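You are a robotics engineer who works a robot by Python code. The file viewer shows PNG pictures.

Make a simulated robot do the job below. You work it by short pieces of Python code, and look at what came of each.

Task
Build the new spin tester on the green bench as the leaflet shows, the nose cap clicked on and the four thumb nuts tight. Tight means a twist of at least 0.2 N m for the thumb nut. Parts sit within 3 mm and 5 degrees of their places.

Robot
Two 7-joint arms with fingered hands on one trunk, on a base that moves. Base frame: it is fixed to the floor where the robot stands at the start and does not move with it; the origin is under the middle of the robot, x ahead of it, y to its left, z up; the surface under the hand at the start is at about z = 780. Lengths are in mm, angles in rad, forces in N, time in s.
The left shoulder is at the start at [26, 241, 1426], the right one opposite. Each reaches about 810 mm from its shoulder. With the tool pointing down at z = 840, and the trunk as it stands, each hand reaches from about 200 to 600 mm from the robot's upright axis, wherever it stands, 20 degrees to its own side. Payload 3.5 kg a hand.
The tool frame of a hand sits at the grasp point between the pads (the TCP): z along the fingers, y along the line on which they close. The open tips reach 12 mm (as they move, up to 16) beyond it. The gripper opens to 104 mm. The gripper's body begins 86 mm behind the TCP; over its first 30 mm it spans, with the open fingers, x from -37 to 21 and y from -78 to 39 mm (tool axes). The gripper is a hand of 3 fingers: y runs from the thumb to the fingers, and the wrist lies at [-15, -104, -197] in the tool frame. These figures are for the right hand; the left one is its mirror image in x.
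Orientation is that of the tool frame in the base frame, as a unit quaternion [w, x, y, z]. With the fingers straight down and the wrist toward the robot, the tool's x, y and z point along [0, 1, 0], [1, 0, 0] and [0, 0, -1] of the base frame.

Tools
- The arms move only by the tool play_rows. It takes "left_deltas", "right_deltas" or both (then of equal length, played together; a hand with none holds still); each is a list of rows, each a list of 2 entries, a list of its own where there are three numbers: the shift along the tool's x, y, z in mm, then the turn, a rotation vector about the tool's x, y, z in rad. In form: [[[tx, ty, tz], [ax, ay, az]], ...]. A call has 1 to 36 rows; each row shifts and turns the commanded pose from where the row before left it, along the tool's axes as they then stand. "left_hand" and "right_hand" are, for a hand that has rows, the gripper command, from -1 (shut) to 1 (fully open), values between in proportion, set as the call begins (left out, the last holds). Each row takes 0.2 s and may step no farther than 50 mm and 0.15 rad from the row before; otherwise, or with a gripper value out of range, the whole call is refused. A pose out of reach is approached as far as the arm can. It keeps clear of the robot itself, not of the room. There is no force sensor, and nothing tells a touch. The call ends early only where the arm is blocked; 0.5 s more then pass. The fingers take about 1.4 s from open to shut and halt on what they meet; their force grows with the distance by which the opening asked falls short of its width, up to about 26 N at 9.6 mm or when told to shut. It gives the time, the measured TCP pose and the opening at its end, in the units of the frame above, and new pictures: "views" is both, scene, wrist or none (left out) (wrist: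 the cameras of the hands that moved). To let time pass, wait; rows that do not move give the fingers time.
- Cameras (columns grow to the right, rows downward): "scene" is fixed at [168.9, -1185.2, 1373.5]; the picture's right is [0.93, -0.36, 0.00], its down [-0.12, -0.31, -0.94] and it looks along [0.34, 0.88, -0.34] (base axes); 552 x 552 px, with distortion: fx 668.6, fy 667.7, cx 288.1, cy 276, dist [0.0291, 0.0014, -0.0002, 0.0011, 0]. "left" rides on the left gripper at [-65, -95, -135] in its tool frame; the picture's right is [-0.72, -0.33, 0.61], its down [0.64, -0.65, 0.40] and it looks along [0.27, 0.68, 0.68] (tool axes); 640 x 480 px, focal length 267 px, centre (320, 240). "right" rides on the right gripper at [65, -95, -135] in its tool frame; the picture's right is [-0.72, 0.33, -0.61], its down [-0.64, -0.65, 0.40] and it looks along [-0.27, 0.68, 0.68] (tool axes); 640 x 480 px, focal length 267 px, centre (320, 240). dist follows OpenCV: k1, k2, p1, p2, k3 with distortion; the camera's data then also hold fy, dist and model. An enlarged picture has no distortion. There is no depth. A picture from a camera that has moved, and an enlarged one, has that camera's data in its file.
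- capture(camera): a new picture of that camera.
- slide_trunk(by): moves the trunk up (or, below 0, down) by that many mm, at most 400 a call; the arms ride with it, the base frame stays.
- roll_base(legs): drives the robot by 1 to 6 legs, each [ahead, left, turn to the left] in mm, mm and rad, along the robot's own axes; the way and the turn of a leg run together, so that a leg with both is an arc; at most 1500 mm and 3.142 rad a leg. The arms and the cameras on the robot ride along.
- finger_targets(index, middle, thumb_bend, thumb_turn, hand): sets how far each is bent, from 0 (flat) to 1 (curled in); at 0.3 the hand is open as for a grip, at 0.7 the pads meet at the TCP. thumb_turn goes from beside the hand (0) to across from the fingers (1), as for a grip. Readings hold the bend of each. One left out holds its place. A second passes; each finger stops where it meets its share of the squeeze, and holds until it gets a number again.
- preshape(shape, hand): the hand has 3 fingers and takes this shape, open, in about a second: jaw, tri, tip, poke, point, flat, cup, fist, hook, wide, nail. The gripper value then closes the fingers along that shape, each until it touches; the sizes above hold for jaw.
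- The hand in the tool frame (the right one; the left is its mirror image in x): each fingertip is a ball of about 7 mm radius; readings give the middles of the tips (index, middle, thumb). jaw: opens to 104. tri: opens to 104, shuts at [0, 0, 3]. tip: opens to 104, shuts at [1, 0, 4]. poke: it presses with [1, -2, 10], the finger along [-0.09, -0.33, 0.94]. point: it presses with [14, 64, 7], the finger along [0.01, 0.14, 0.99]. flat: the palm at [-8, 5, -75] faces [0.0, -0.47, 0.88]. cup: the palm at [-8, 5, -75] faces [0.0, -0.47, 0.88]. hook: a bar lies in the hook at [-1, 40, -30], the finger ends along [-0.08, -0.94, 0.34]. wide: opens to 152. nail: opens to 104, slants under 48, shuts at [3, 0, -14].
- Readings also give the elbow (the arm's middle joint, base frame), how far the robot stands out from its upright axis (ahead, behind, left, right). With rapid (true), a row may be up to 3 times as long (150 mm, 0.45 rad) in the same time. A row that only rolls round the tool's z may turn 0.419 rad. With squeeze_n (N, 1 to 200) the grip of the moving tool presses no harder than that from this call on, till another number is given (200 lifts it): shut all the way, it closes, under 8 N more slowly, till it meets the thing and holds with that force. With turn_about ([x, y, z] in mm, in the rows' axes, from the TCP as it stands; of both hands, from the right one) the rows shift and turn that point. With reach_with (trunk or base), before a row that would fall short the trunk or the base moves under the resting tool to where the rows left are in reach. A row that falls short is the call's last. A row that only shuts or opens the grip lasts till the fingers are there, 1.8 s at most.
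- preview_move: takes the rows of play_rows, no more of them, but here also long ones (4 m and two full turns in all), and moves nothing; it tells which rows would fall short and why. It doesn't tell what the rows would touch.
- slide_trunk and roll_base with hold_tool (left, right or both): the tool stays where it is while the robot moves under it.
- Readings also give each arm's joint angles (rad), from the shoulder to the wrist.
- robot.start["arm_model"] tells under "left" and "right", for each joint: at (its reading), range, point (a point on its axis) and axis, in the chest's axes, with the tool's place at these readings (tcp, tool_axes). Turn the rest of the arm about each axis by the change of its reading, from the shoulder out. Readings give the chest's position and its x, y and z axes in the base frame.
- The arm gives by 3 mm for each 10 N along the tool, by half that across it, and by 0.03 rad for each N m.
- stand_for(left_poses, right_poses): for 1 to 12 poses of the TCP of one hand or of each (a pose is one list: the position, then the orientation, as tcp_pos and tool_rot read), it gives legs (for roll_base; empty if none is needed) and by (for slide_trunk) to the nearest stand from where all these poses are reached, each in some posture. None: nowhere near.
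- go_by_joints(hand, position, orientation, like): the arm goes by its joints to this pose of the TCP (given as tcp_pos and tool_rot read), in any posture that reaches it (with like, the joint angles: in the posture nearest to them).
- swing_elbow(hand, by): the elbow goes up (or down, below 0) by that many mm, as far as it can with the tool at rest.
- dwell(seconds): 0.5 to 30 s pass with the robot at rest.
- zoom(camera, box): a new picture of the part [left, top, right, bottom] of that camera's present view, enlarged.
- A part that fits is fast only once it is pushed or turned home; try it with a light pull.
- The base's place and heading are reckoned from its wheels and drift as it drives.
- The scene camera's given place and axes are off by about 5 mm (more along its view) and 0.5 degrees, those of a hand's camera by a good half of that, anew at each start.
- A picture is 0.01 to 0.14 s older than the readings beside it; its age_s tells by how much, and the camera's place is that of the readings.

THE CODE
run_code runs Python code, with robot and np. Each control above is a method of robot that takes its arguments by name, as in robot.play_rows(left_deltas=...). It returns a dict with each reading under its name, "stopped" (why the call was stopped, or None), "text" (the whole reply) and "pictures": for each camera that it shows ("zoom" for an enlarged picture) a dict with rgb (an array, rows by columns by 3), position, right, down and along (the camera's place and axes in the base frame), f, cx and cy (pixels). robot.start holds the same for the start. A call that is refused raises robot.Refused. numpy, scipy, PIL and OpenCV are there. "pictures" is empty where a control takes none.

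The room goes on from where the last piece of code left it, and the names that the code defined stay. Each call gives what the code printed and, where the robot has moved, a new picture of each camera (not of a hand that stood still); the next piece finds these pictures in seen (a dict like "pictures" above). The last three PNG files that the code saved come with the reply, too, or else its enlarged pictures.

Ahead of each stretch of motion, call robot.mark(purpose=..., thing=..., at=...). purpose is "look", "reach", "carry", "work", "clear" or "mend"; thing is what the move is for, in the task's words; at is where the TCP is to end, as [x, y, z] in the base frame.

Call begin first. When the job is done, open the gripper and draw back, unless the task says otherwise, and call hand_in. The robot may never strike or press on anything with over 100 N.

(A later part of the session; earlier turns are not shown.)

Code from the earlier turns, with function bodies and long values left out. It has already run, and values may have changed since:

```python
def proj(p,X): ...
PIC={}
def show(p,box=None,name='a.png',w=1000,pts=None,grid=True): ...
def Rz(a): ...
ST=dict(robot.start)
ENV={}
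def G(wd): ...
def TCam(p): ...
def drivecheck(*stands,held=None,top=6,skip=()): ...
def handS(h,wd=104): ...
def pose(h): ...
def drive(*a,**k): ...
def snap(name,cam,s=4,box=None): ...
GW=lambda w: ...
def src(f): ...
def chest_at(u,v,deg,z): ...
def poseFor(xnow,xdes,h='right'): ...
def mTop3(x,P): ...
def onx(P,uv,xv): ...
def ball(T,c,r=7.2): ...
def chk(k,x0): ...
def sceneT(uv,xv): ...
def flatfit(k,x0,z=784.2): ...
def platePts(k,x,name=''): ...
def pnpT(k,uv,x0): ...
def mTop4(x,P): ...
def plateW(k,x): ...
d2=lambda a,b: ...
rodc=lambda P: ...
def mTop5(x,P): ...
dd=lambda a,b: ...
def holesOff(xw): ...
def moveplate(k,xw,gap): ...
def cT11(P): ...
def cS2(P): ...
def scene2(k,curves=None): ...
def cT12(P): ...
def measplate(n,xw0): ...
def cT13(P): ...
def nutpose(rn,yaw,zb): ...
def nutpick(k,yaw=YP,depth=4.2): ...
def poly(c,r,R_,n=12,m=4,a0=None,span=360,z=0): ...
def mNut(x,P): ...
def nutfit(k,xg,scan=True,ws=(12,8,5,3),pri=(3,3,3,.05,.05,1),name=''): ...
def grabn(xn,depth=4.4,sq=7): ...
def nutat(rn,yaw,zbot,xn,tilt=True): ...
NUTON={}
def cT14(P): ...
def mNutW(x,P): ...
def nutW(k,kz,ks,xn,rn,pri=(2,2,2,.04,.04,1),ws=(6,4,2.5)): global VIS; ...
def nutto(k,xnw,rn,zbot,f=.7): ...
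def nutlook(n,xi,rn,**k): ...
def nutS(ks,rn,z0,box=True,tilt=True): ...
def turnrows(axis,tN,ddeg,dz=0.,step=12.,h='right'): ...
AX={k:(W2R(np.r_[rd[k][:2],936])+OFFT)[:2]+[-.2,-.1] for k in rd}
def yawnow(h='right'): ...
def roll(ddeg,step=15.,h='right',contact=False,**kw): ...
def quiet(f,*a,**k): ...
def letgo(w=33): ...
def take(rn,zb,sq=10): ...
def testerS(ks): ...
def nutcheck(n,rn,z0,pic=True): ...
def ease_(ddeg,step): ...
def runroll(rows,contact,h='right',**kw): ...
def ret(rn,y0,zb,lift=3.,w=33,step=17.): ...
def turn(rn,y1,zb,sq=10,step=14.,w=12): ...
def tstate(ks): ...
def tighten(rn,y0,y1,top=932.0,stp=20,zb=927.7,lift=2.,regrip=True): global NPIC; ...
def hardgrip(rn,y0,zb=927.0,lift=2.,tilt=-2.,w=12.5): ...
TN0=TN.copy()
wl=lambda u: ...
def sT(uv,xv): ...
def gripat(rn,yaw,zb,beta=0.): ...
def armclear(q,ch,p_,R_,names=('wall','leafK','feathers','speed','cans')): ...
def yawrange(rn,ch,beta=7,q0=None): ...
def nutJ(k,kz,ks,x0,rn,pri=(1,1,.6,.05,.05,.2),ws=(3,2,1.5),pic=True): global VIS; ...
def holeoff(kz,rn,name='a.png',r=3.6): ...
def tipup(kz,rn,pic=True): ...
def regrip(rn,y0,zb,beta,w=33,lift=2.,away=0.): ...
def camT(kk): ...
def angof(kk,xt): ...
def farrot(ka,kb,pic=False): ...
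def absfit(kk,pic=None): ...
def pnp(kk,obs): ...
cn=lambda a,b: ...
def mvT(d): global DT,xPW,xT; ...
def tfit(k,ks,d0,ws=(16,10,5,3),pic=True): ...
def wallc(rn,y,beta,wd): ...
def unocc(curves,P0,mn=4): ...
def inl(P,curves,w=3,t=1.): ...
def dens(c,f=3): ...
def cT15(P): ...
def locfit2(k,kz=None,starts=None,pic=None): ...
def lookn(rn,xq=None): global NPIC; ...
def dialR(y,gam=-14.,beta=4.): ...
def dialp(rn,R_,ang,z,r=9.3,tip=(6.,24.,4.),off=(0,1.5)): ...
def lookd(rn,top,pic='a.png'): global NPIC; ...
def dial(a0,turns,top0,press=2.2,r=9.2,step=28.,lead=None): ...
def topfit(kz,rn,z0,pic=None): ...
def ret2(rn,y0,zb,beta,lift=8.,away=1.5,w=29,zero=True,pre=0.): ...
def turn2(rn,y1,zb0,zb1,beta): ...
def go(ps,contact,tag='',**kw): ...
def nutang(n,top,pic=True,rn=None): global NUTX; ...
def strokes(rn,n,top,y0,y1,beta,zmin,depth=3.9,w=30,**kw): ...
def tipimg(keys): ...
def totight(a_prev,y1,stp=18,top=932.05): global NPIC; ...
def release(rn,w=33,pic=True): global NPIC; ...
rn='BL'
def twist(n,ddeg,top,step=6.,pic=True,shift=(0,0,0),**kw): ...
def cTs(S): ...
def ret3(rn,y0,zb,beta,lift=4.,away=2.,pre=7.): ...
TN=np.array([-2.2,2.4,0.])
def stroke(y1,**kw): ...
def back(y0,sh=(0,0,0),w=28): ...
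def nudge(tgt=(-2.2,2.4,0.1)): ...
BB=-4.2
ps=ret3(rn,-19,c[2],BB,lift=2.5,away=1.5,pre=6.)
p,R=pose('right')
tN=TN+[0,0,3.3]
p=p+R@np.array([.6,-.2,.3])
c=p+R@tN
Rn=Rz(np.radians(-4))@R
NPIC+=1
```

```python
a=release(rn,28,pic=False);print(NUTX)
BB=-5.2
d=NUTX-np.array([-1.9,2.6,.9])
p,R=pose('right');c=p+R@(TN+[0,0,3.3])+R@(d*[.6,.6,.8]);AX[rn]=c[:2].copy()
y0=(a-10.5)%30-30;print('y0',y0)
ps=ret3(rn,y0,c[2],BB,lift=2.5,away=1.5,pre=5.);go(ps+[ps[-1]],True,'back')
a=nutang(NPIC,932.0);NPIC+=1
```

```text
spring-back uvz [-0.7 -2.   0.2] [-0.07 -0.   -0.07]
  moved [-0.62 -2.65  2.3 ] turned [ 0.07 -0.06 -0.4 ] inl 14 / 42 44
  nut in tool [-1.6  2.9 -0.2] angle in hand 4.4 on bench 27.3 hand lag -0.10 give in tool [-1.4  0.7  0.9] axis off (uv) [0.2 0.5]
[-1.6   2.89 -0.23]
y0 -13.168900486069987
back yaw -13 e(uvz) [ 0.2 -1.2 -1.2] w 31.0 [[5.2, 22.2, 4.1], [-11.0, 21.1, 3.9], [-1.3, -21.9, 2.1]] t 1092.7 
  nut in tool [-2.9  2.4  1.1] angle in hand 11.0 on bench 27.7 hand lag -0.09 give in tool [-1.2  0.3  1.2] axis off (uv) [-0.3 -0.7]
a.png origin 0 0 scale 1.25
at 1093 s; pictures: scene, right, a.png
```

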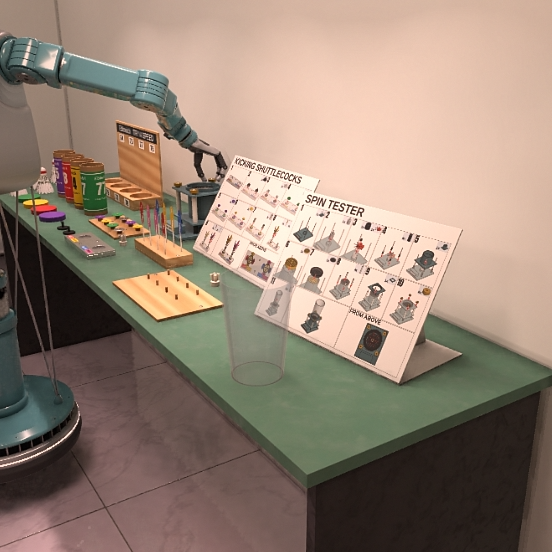

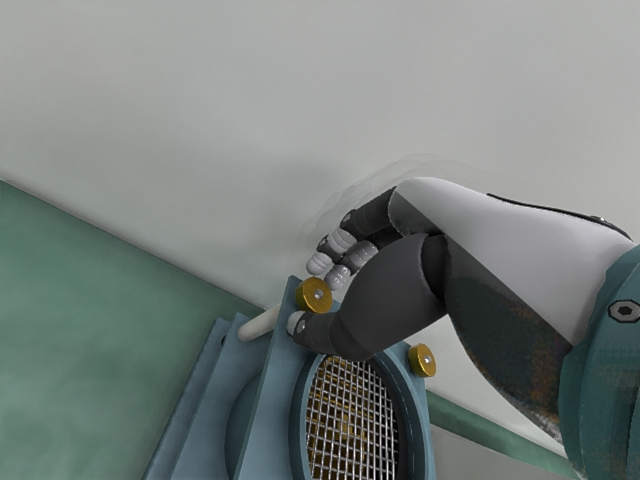

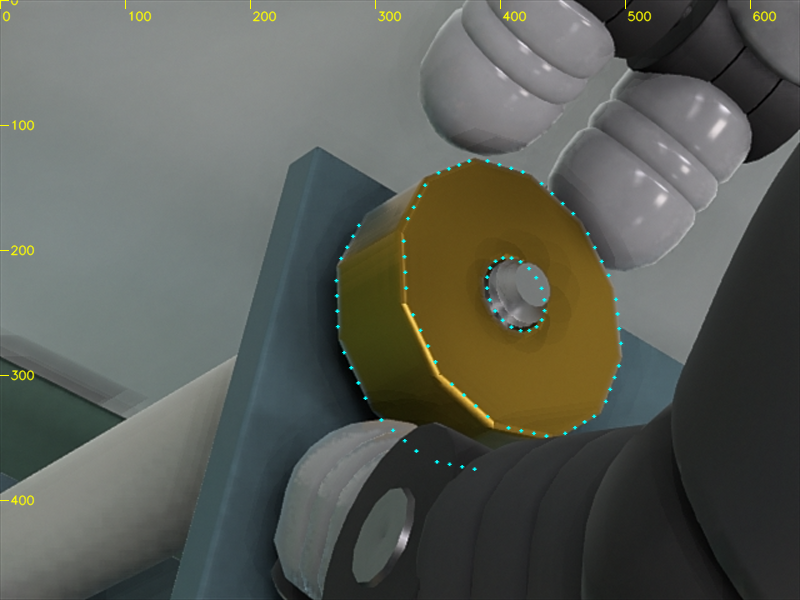

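```python
p,R=pose('right');tN=TN+[0,0,3.3];p=p+R@np.array([-1.4,-.3,.3])
go([(p,R)],True,'nudge')
c=p+R@tN;Rn=Rz(np.radians(-4))@R
go([(p,R),(c-Rn@tN,Rn)],True,'close',gr=G(9),squeeze_n=15)
a=nutang(NPIC,932.0);NPIC+=1
if ST['right_width']>=18 and -3.5<NUTX[0]<-1.3:
    a=twist(NPIC,-16,932.0,6.,gr=-1.,squeeze_n=200);NPIC+=1
```

```text
nudge yaw -13 e(uvz) [ 0.1 -1.2  0.3] w 31.0 [[5.2, 22.2, 4.1], [-11.0, 21.1, 3.9], [-1.3, -21.9, 2.1]] t 1093.3 
close yaw -17 e(uvz) [ 0.4 -1.2 -0.1] w 22.3 [[7.0, 16.7, 3.1], [-11.0, 18.0, 4.1], [-0.3, -15.3, 1.8]] t 1094.6 
  nut in tool [-1.6  2.8  1.6] angle in hand 14.8 on bench 27.4 hand lag -0.17 give in tool [-1.1  0.7  0.1] axis off (uv) [-0.1 -0.8]
a.png origin 0 0 scale 1.25
twist yaw -33 e(uvz) [1.2 1.  0.4] w 18.5 [[6.4, 13.6, 3.9], [-11.0, 18.0, 4.1], [-4.9, -14.4, 2.3]] t 1095.7 
  nut in tool [-3.1  3.6  2.1] angle in hand 29.1 on bench 26.4 hand lag 0.45 give in tool [ 1.5  0.5 -0.4] axis off (uv) [-0.1 -2.7]
a.png origin 0 0 scale 1.25
  tester [-0.54, 1.37]
at 1096 s; pictures: scene, right, a.png
```

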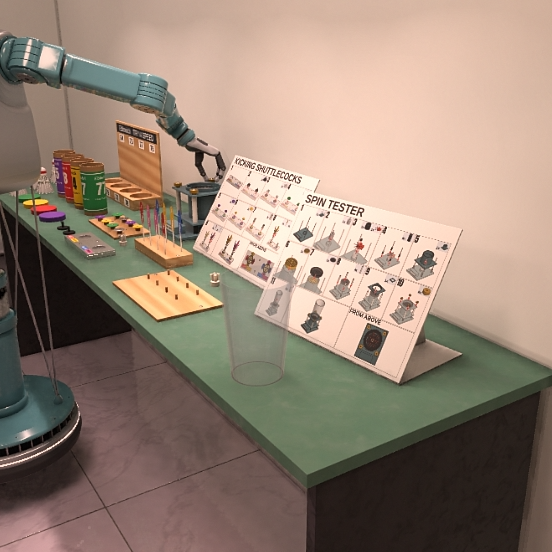

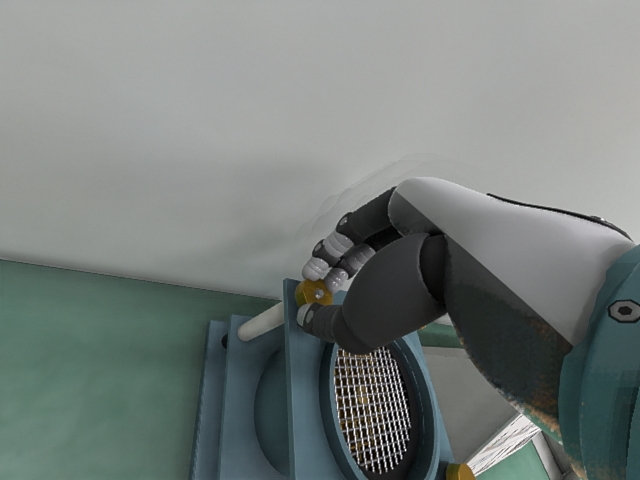

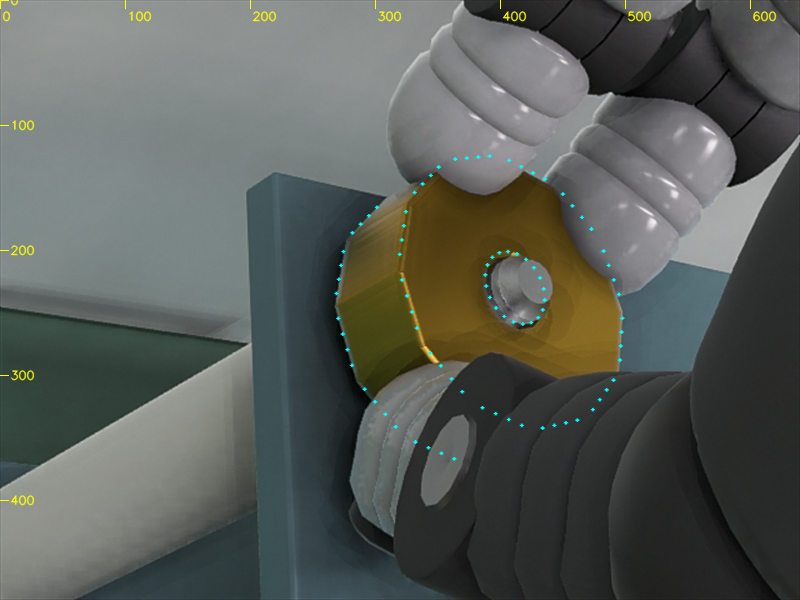

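```python
a=twist(NPIC,-7,932.0,3.5,shift=(0,0,.9));NPIC+=1
```

```text
twist yaw -40 e(uvz) [0.9 0.6 0.5] w 18.0 [[7.9, 13.9, 2.4], [-10.9, 16.6, 4.6], [-3.4, -13.3, 2.9]] t 1096.9 
  nut in tool [-2.9  3.5  1.2] angle in hand 3.8 on bench 23.9 hand lag 0.23 give in tool [ 1.   0.3 -0.4] axis off (uv) [-0.2 -2.5]
a.png origin 0 0 scale 1.25
  tester [-0.54, 1.36]
at 1097 s; pictures: scene, right, a.png
```

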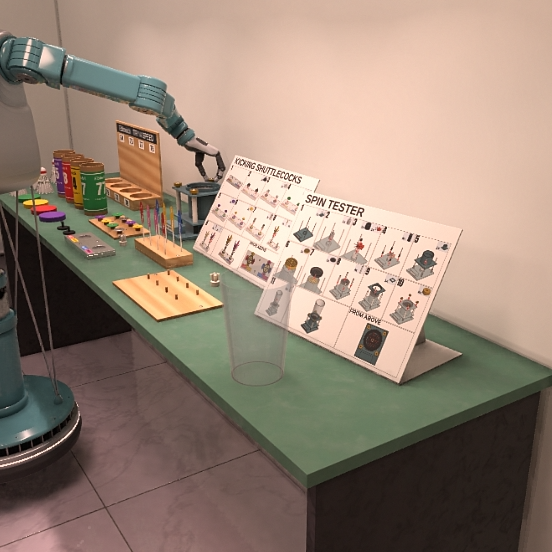

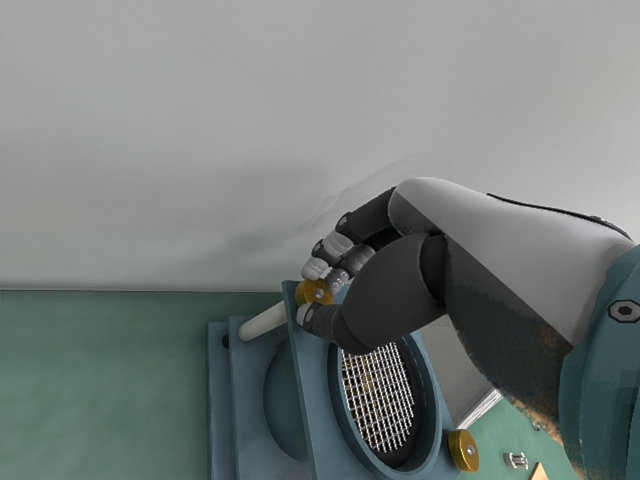

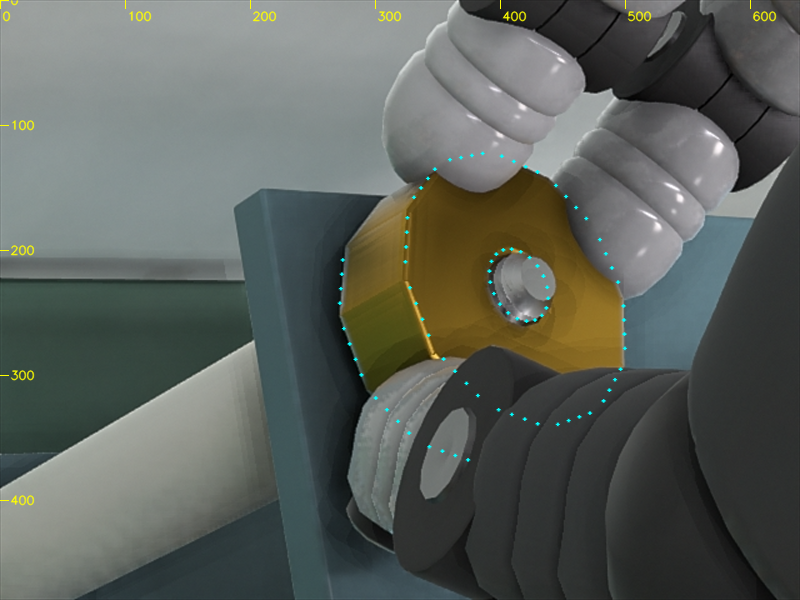

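```python
a=twist(NPIC,-8,932.0,4.,shift=(-.2,0,0));NPIC+=1
```

```text
twist yaw -48 e(uvz) [1.  0.5 0.5] w 18.0 [[8.0, 15.4, 2.3], [-10.9, 16.6, 4.6], [-0.4, -14.2, 1.5]] t 1098.0 
  nut in tool [-2.5  3.6  1.3] angle in hand 29.6 on bench 12.2 hand lag 0.75 give in tool [ 1.1  0.4 -0.5] axis off (uv) [-0.1 -2.5]
a.png origin 0 0 scale 1.25
  tester [-0.57, 1.37]
at 1098 s; pictures: scene, right, a.png
```

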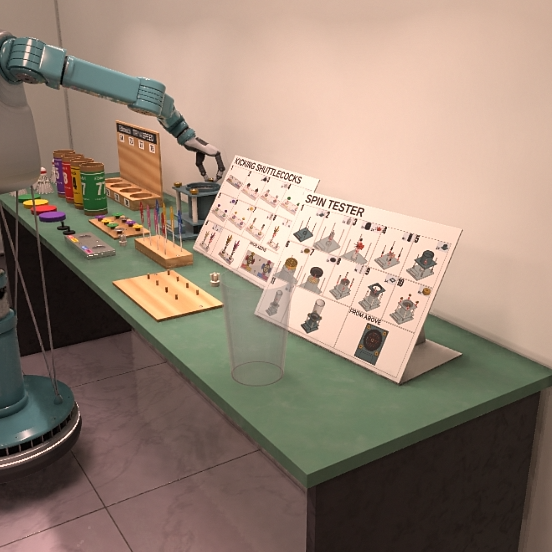

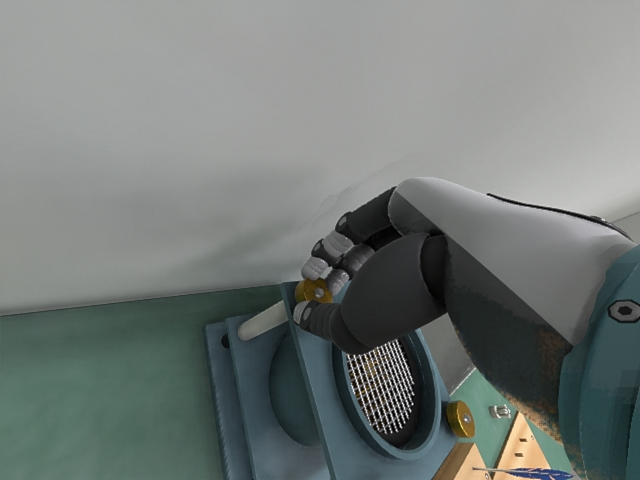

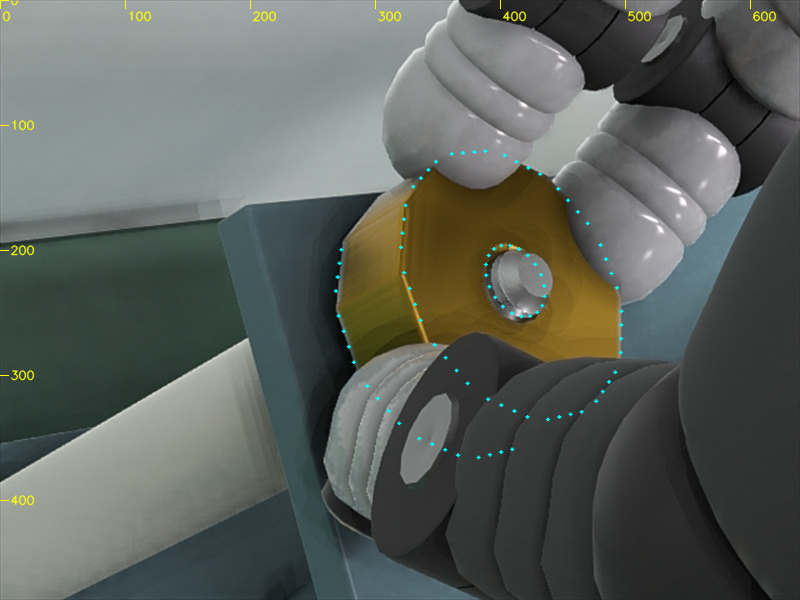

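```python
a=twist(NPIC,-10,932.0,5.,shift=(-.2,0,0));NPIC+=1
```

```text
twist yaw -58 e(uvz) [ 5.6 -5.2  1.6] w 5.5 [[1.6, 9.4, 3.0], [-12.0, 7.5, 4.1], [8.9, 5.6, -4.2]] t 1099.3 
  nut in tool [-3.5 -3.8  2.4] angle in hand 15.0 on bench 16.4 hand lag -0.47 give in tool [ 1.7  7.6 -0.9] axis off (uv) [-5.4  2.9]
a.png origin 0 0 scale 1.25
  tester [-1.89, 1.11]
at 1099 s; pictures: scene, right, a.png
```

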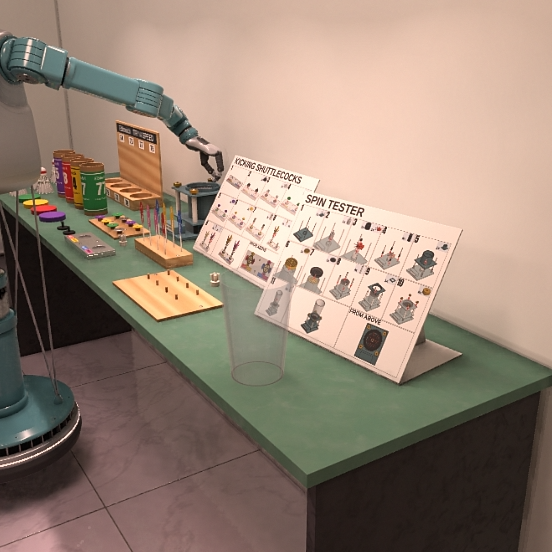

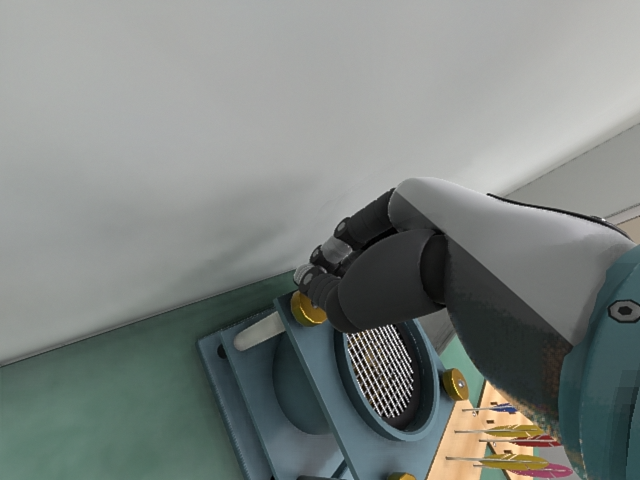

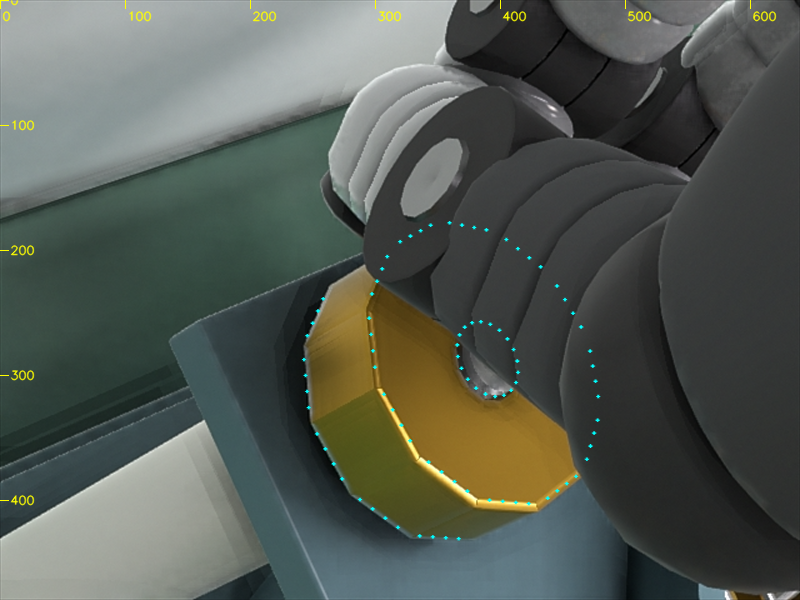

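```python
robot.mark(purpose='mend',thing='thumb nut',at=[float(v) for v in pose('right')[0]+[0,0,7]])
p,R=pose('right')
go([(p+[0,0,3.],R),(p+[0,0,7.],R),(p+[0,0,7.],R),(p+[0,0,7.],R)],True,'open',gr=G(28))
a=nutang(NPIC,932.0);NPIC+=1
snap('S%d'%NPIC,'scene',6,box=[150,130,242,222]);print('tester',tstate('S%d'%NPIC))
```

```text
open yaw -58 e(uvz) [ 0.1 -2.6  0.5] w 31.2 [[6.1, 20.9, 3.0], [-11.3, 20.9, 4.0], [-1.4, -25.8, 2.8]] t 1100.6 
  nut in tool [-0.8 -1.9  6.3] angle in hand 15.2 on bench 17.0 hand lag -0.02 give in tool [-1.3  2.3 -0.3] axis off (uv) [-1.8  2.5]
a.png origin 0 0 scale 1.25
tester [-2.24, 1.07]
at 1101 s; pictures: scene, right, a.png
```

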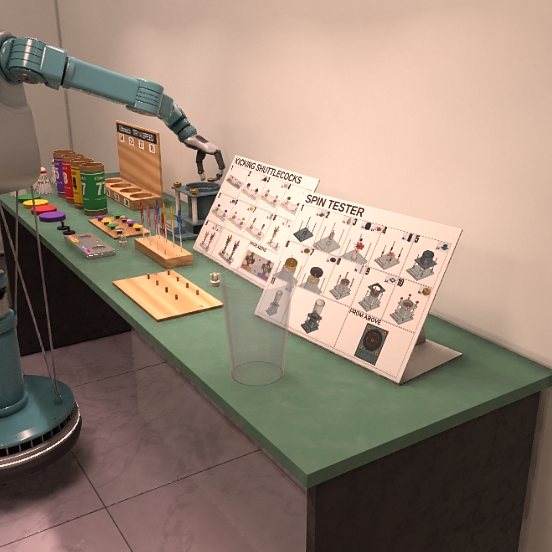

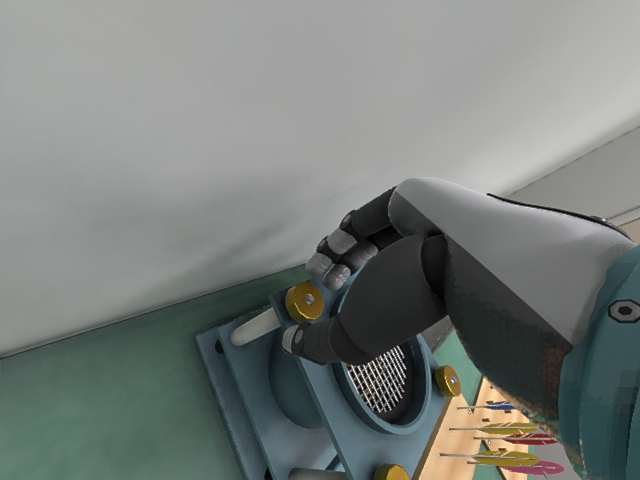

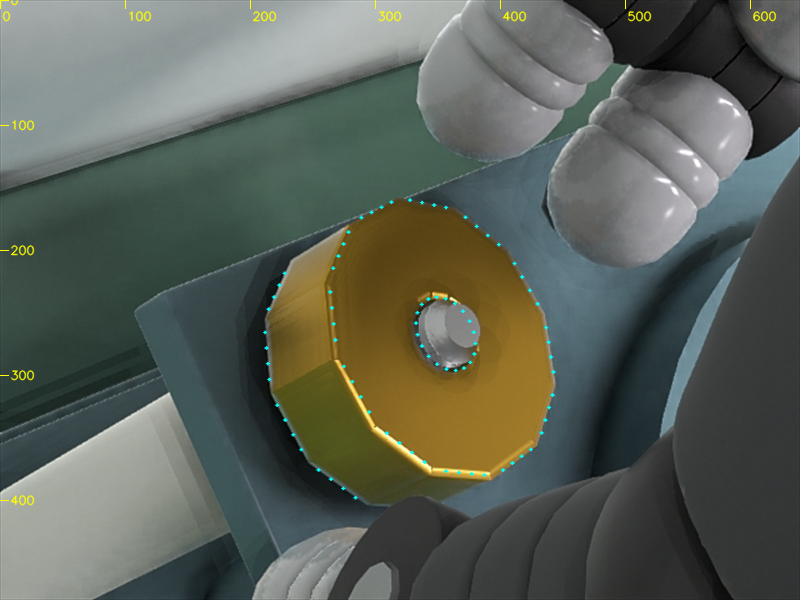

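```python
NUTON['BL']=932.0;TN=TN0.copy()
Z=snap('Sleaf11','scene',6,box=[250,262,400,372]);show(Z,name='a.png',w=1200)
Z=snap('Stube','scene',4,box=[190,255,330,395]);show(Z,name='b.png',w=900)
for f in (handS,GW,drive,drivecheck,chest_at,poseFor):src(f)
print({k:v for k,v in ENV.items()})
```

```text
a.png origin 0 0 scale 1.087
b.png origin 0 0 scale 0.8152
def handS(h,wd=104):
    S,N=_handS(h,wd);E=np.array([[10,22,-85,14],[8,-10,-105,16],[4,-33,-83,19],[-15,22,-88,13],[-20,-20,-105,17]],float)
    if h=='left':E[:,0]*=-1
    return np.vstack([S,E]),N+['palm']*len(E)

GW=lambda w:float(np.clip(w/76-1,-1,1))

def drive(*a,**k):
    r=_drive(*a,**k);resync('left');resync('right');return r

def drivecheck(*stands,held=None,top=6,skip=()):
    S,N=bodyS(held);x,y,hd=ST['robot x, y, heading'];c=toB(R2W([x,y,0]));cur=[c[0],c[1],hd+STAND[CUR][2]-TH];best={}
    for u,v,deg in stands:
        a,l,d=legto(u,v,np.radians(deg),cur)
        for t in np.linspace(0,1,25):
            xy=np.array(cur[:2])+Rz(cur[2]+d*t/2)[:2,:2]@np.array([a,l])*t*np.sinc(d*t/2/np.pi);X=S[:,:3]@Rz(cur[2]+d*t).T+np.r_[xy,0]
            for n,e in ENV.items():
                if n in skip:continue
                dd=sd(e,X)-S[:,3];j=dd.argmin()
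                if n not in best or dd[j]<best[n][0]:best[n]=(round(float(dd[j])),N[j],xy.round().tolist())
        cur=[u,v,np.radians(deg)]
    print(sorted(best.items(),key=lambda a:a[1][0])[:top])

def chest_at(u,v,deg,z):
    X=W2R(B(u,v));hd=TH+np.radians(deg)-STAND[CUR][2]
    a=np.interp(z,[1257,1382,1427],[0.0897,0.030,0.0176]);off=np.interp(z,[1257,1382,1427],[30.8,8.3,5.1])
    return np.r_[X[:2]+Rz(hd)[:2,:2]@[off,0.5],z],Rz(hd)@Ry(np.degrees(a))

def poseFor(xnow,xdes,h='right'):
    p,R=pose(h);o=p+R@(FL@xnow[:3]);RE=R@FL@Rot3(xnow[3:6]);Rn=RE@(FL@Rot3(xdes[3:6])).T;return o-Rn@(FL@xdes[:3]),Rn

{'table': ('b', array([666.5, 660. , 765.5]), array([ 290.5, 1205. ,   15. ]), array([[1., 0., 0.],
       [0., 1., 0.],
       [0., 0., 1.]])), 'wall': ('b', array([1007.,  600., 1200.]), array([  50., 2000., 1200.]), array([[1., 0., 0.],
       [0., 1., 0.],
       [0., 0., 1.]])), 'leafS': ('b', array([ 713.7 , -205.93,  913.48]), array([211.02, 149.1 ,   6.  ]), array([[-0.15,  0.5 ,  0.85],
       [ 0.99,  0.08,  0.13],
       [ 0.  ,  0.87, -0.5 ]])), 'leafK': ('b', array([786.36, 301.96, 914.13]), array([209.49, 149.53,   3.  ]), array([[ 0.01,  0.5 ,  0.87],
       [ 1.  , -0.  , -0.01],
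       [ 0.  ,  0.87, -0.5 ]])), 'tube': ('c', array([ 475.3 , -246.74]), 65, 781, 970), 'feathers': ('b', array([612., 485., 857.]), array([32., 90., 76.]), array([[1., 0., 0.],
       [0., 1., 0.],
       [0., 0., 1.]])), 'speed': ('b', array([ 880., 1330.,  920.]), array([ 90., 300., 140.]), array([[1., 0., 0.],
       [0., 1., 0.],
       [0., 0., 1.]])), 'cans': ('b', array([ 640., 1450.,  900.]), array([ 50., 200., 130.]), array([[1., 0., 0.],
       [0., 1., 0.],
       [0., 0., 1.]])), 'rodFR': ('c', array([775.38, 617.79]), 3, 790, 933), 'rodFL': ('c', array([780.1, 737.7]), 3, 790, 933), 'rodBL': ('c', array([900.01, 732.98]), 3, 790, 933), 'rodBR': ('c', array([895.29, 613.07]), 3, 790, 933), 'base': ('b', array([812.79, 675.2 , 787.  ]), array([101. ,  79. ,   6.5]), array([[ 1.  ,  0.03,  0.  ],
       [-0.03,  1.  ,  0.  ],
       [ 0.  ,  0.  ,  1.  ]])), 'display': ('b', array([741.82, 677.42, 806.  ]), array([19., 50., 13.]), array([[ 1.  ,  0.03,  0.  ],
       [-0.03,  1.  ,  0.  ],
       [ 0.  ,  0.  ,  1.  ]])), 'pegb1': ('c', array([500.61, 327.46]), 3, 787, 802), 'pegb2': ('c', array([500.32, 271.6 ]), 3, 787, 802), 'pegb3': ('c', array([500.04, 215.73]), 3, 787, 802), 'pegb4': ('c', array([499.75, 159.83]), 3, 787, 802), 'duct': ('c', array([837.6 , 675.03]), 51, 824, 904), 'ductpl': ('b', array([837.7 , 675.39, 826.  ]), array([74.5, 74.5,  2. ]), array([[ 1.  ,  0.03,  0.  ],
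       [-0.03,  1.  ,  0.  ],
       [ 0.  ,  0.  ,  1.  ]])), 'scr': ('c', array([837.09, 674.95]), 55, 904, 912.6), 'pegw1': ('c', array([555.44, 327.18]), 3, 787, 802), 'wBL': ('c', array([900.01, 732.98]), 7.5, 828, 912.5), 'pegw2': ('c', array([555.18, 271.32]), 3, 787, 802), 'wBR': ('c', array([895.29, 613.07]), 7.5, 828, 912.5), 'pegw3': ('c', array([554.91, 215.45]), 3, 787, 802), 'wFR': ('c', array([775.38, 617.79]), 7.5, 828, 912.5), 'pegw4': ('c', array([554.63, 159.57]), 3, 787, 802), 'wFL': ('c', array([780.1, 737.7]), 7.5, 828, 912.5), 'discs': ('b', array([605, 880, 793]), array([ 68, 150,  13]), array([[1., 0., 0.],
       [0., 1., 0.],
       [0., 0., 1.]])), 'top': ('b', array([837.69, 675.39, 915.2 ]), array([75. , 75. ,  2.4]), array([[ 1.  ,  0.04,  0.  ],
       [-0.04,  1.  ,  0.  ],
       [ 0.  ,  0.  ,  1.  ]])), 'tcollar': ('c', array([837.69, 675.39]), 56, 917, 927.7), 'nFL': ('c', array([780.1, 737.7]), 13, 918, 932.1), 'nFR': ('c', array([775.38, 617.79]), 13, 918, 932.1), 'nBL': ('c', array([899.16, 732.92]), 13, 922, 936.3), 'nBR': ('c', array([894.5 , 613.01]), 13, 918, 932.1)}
at 1101 s; pictures: a.png, b.png
```

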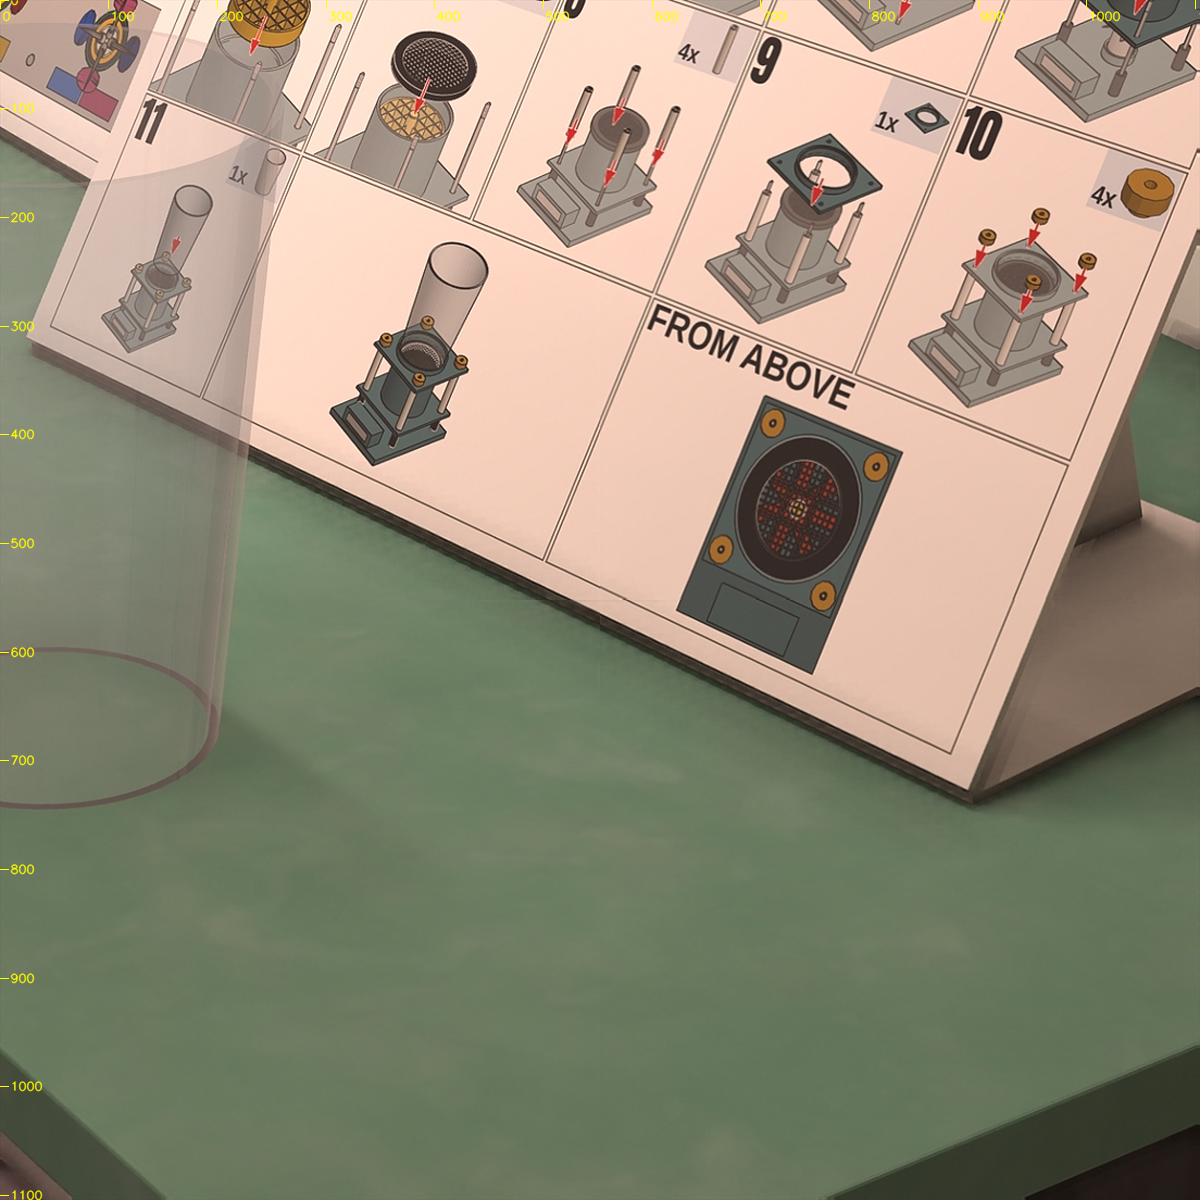

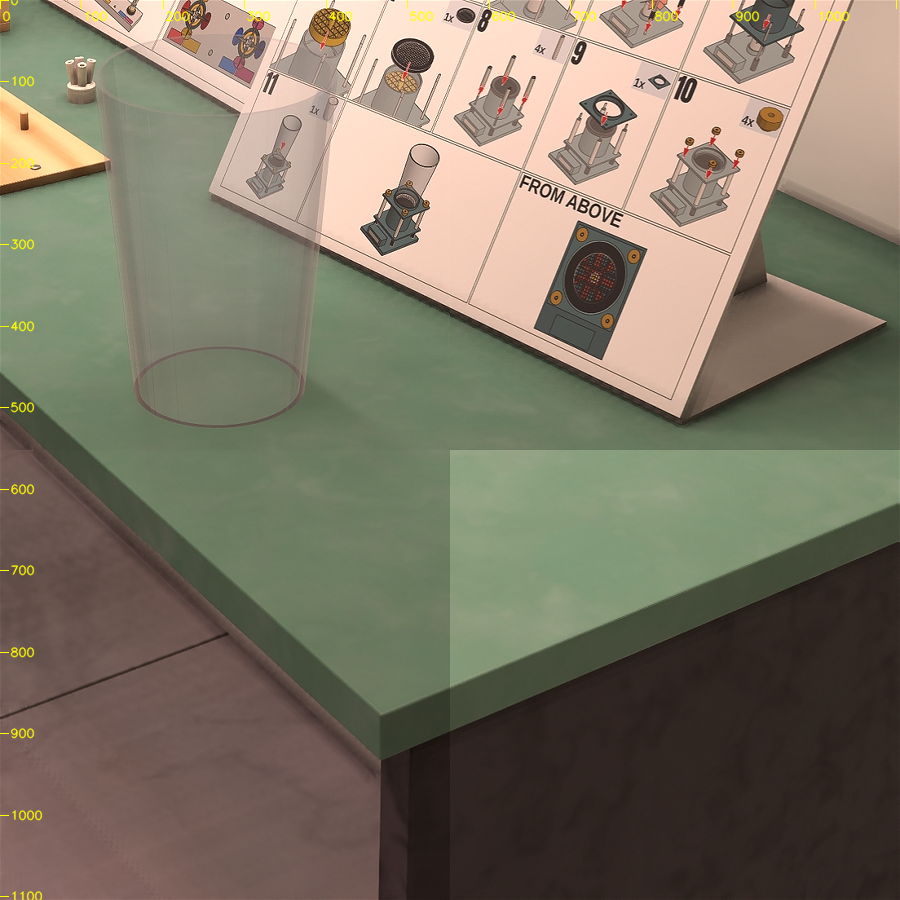

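```python
for k,nm in (('R176','a.png'),('R177','b.png'),('R130','c.png')):
    P=PIC[k];print(k,P['rgb'].shape);s=P['rgb'].shape[1]/640
    T=TCam(k);tp=P['tips']
    show(P,name=nm,w=1100,box=[int(170*s),int(110*s),int(620*s),int(480*s)],pts=[proj(T,tp)])
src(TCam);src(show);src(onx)
```

```text
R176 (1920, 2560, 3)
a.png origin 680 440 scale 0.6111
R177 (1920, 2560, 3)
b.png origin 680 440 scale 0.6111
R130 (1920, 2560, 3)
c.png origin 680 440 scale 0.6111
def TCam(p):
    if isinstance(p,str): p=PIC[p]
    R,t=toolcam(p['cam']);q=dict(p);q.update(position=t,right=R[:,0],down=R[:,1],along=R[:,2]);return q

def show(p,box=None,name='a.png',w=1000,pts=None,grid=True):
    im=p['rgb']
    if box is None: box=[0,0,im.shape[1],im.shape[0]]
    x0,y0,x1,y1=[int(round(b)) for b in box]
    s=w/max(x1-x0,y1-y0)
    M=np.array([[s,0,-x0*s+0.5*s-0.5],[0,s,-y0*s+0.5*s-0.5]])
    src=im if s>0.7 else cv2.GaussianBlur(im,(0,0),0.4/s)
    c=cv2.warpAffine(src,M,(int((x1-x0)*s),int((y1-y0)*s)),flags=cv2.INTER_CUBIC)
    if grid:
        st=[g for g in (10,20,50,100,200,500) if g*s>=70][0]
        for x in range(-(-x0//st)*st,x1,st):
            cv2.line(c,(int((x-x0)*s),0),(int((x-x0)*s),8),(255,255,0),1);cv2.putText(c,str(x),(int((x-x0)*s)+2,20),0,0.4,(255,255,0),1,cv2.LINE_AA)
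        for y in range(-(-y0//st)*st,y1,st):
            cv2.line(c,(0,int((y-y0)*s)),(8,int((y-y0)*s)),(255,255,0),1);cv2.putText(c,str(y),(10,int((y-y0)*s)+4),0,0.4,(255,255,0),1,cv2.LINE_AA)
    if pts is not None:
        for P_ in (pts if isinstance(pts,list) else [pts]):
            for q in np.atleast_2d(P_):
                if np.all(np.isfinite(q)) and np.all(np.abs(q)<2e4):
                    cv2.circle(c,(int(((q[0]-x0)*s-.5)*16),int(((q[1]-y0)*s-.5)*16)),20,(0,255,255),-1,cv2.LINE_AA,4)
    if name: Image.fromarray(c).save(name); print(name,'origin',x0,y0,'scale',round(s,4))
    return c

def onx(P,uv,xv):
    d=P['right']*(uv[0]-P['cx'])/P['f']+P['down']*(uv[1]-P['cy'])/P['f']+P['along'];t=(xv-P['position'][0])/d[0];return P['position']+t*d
at 1101 s; pictures: a.png, b.png, c.png
```

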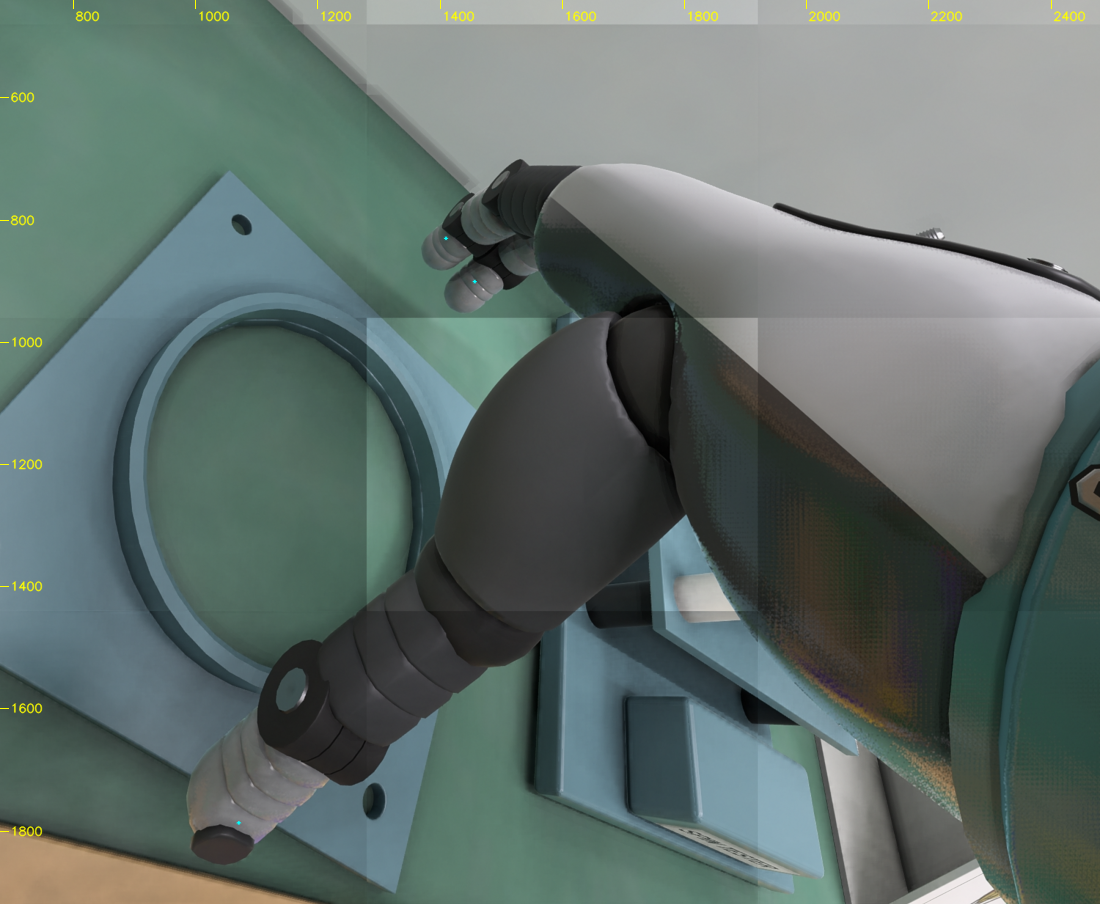

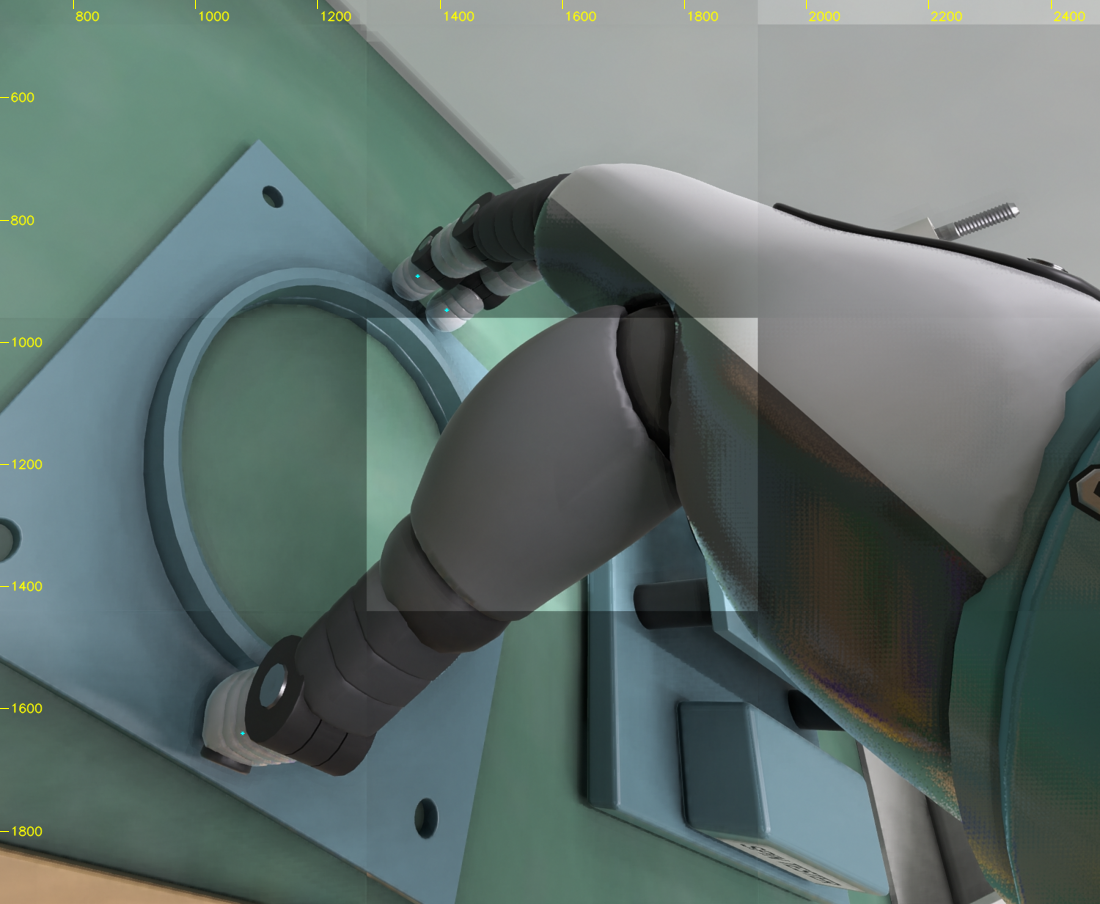

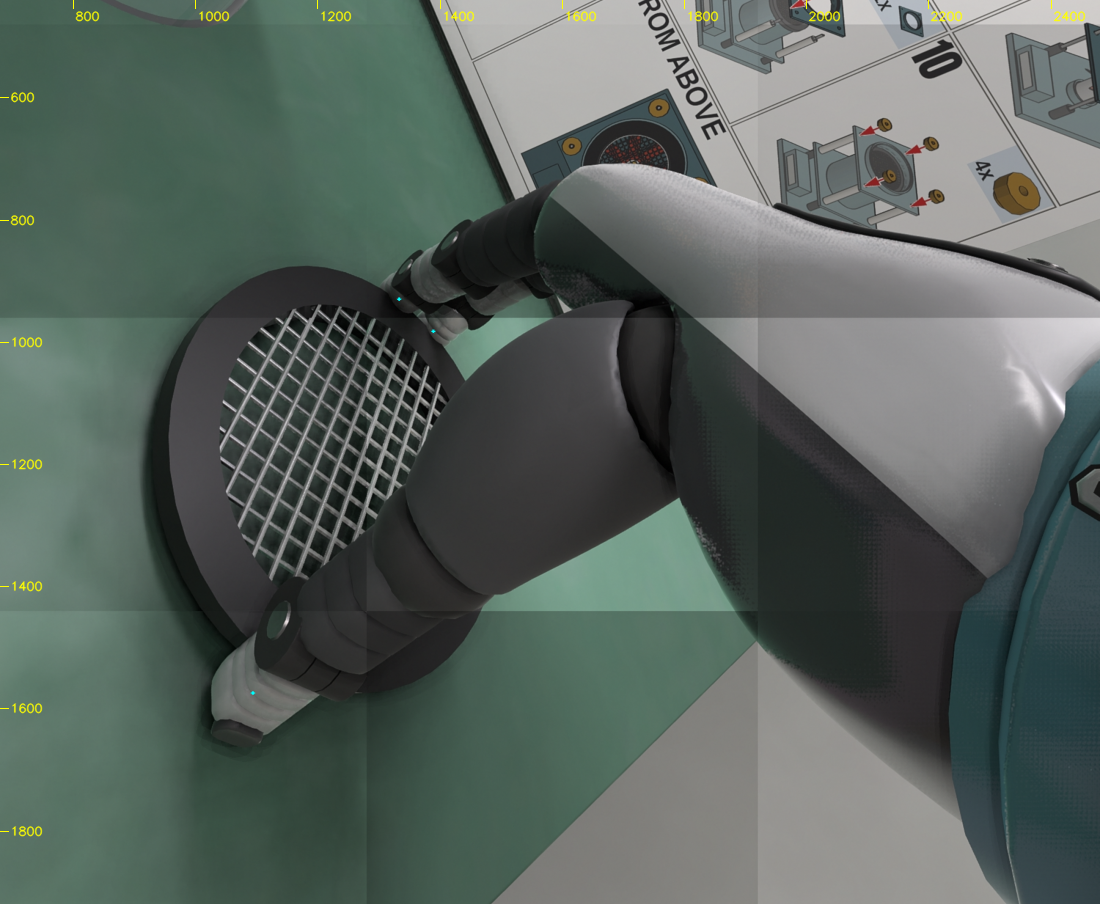

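```python
D={'R176':dict(IP=(291,690),DIP=(456,214),PIP=(502,178),MCP=(478,598)),'R177':dict(IP=(273,686),DIP=(429,243),PIP=(472,214),MCP=(445,583)),'R130':dict(IP=(279,620),DIP=(408,268),PIP=(452,238),MCP=(432,556))}
for k,d in D.items():
    T=TCam(k);print(k,PIC[k]['tips'].tolist(),{n:onx(T,(680+u/.6111,440+v/.6111),{'IP':8.5,'MCP':0}.get(n,13.5))[1:].round(1).tolist() for n,(u,v) in d.items()})
show(PIC['R106'],name='a.png',w=1000);show(PIC['R130'],name='b.png',w=1000)
```

```text
R176 [[6.6, 79.4, -13.1], [-11.3, 77.3, -10.2], [-0.7, -81.9, -13.6]] {'IP': [-65.5, -30.1], 'DIP': [72.8, -26.6], 'PIP': [74.8, -44.9], 'MCP': [-48.4, -58.7]}
R177 [[5.7, 67.1, -3.1], [-10.5, 67.4, -0.8], [-0.3, -68.8, -3.1]] {'IP': [-64.7, -23.8], 'DIP': [65.0, -17.4], 'PIP': [63.8, -36.2], 'MCP': [-44.8, -50.1]}
R130 [[5.8, 58.7, 2.4], [-11.1, 59.8, 3.6], [-1.0, -61.1, 1.0]] {'IP': [-52.5, -15.9], 'DIP': [57.0, -11.0], 'PIP': [56.6, -30.4], 'MCP': [-38.9, -44.7]}
a.png origin 0 0 scale 0.3906
b.png origin 0 0 scale 0.3906
at 1101 s; pictures: a.png, b.png
```

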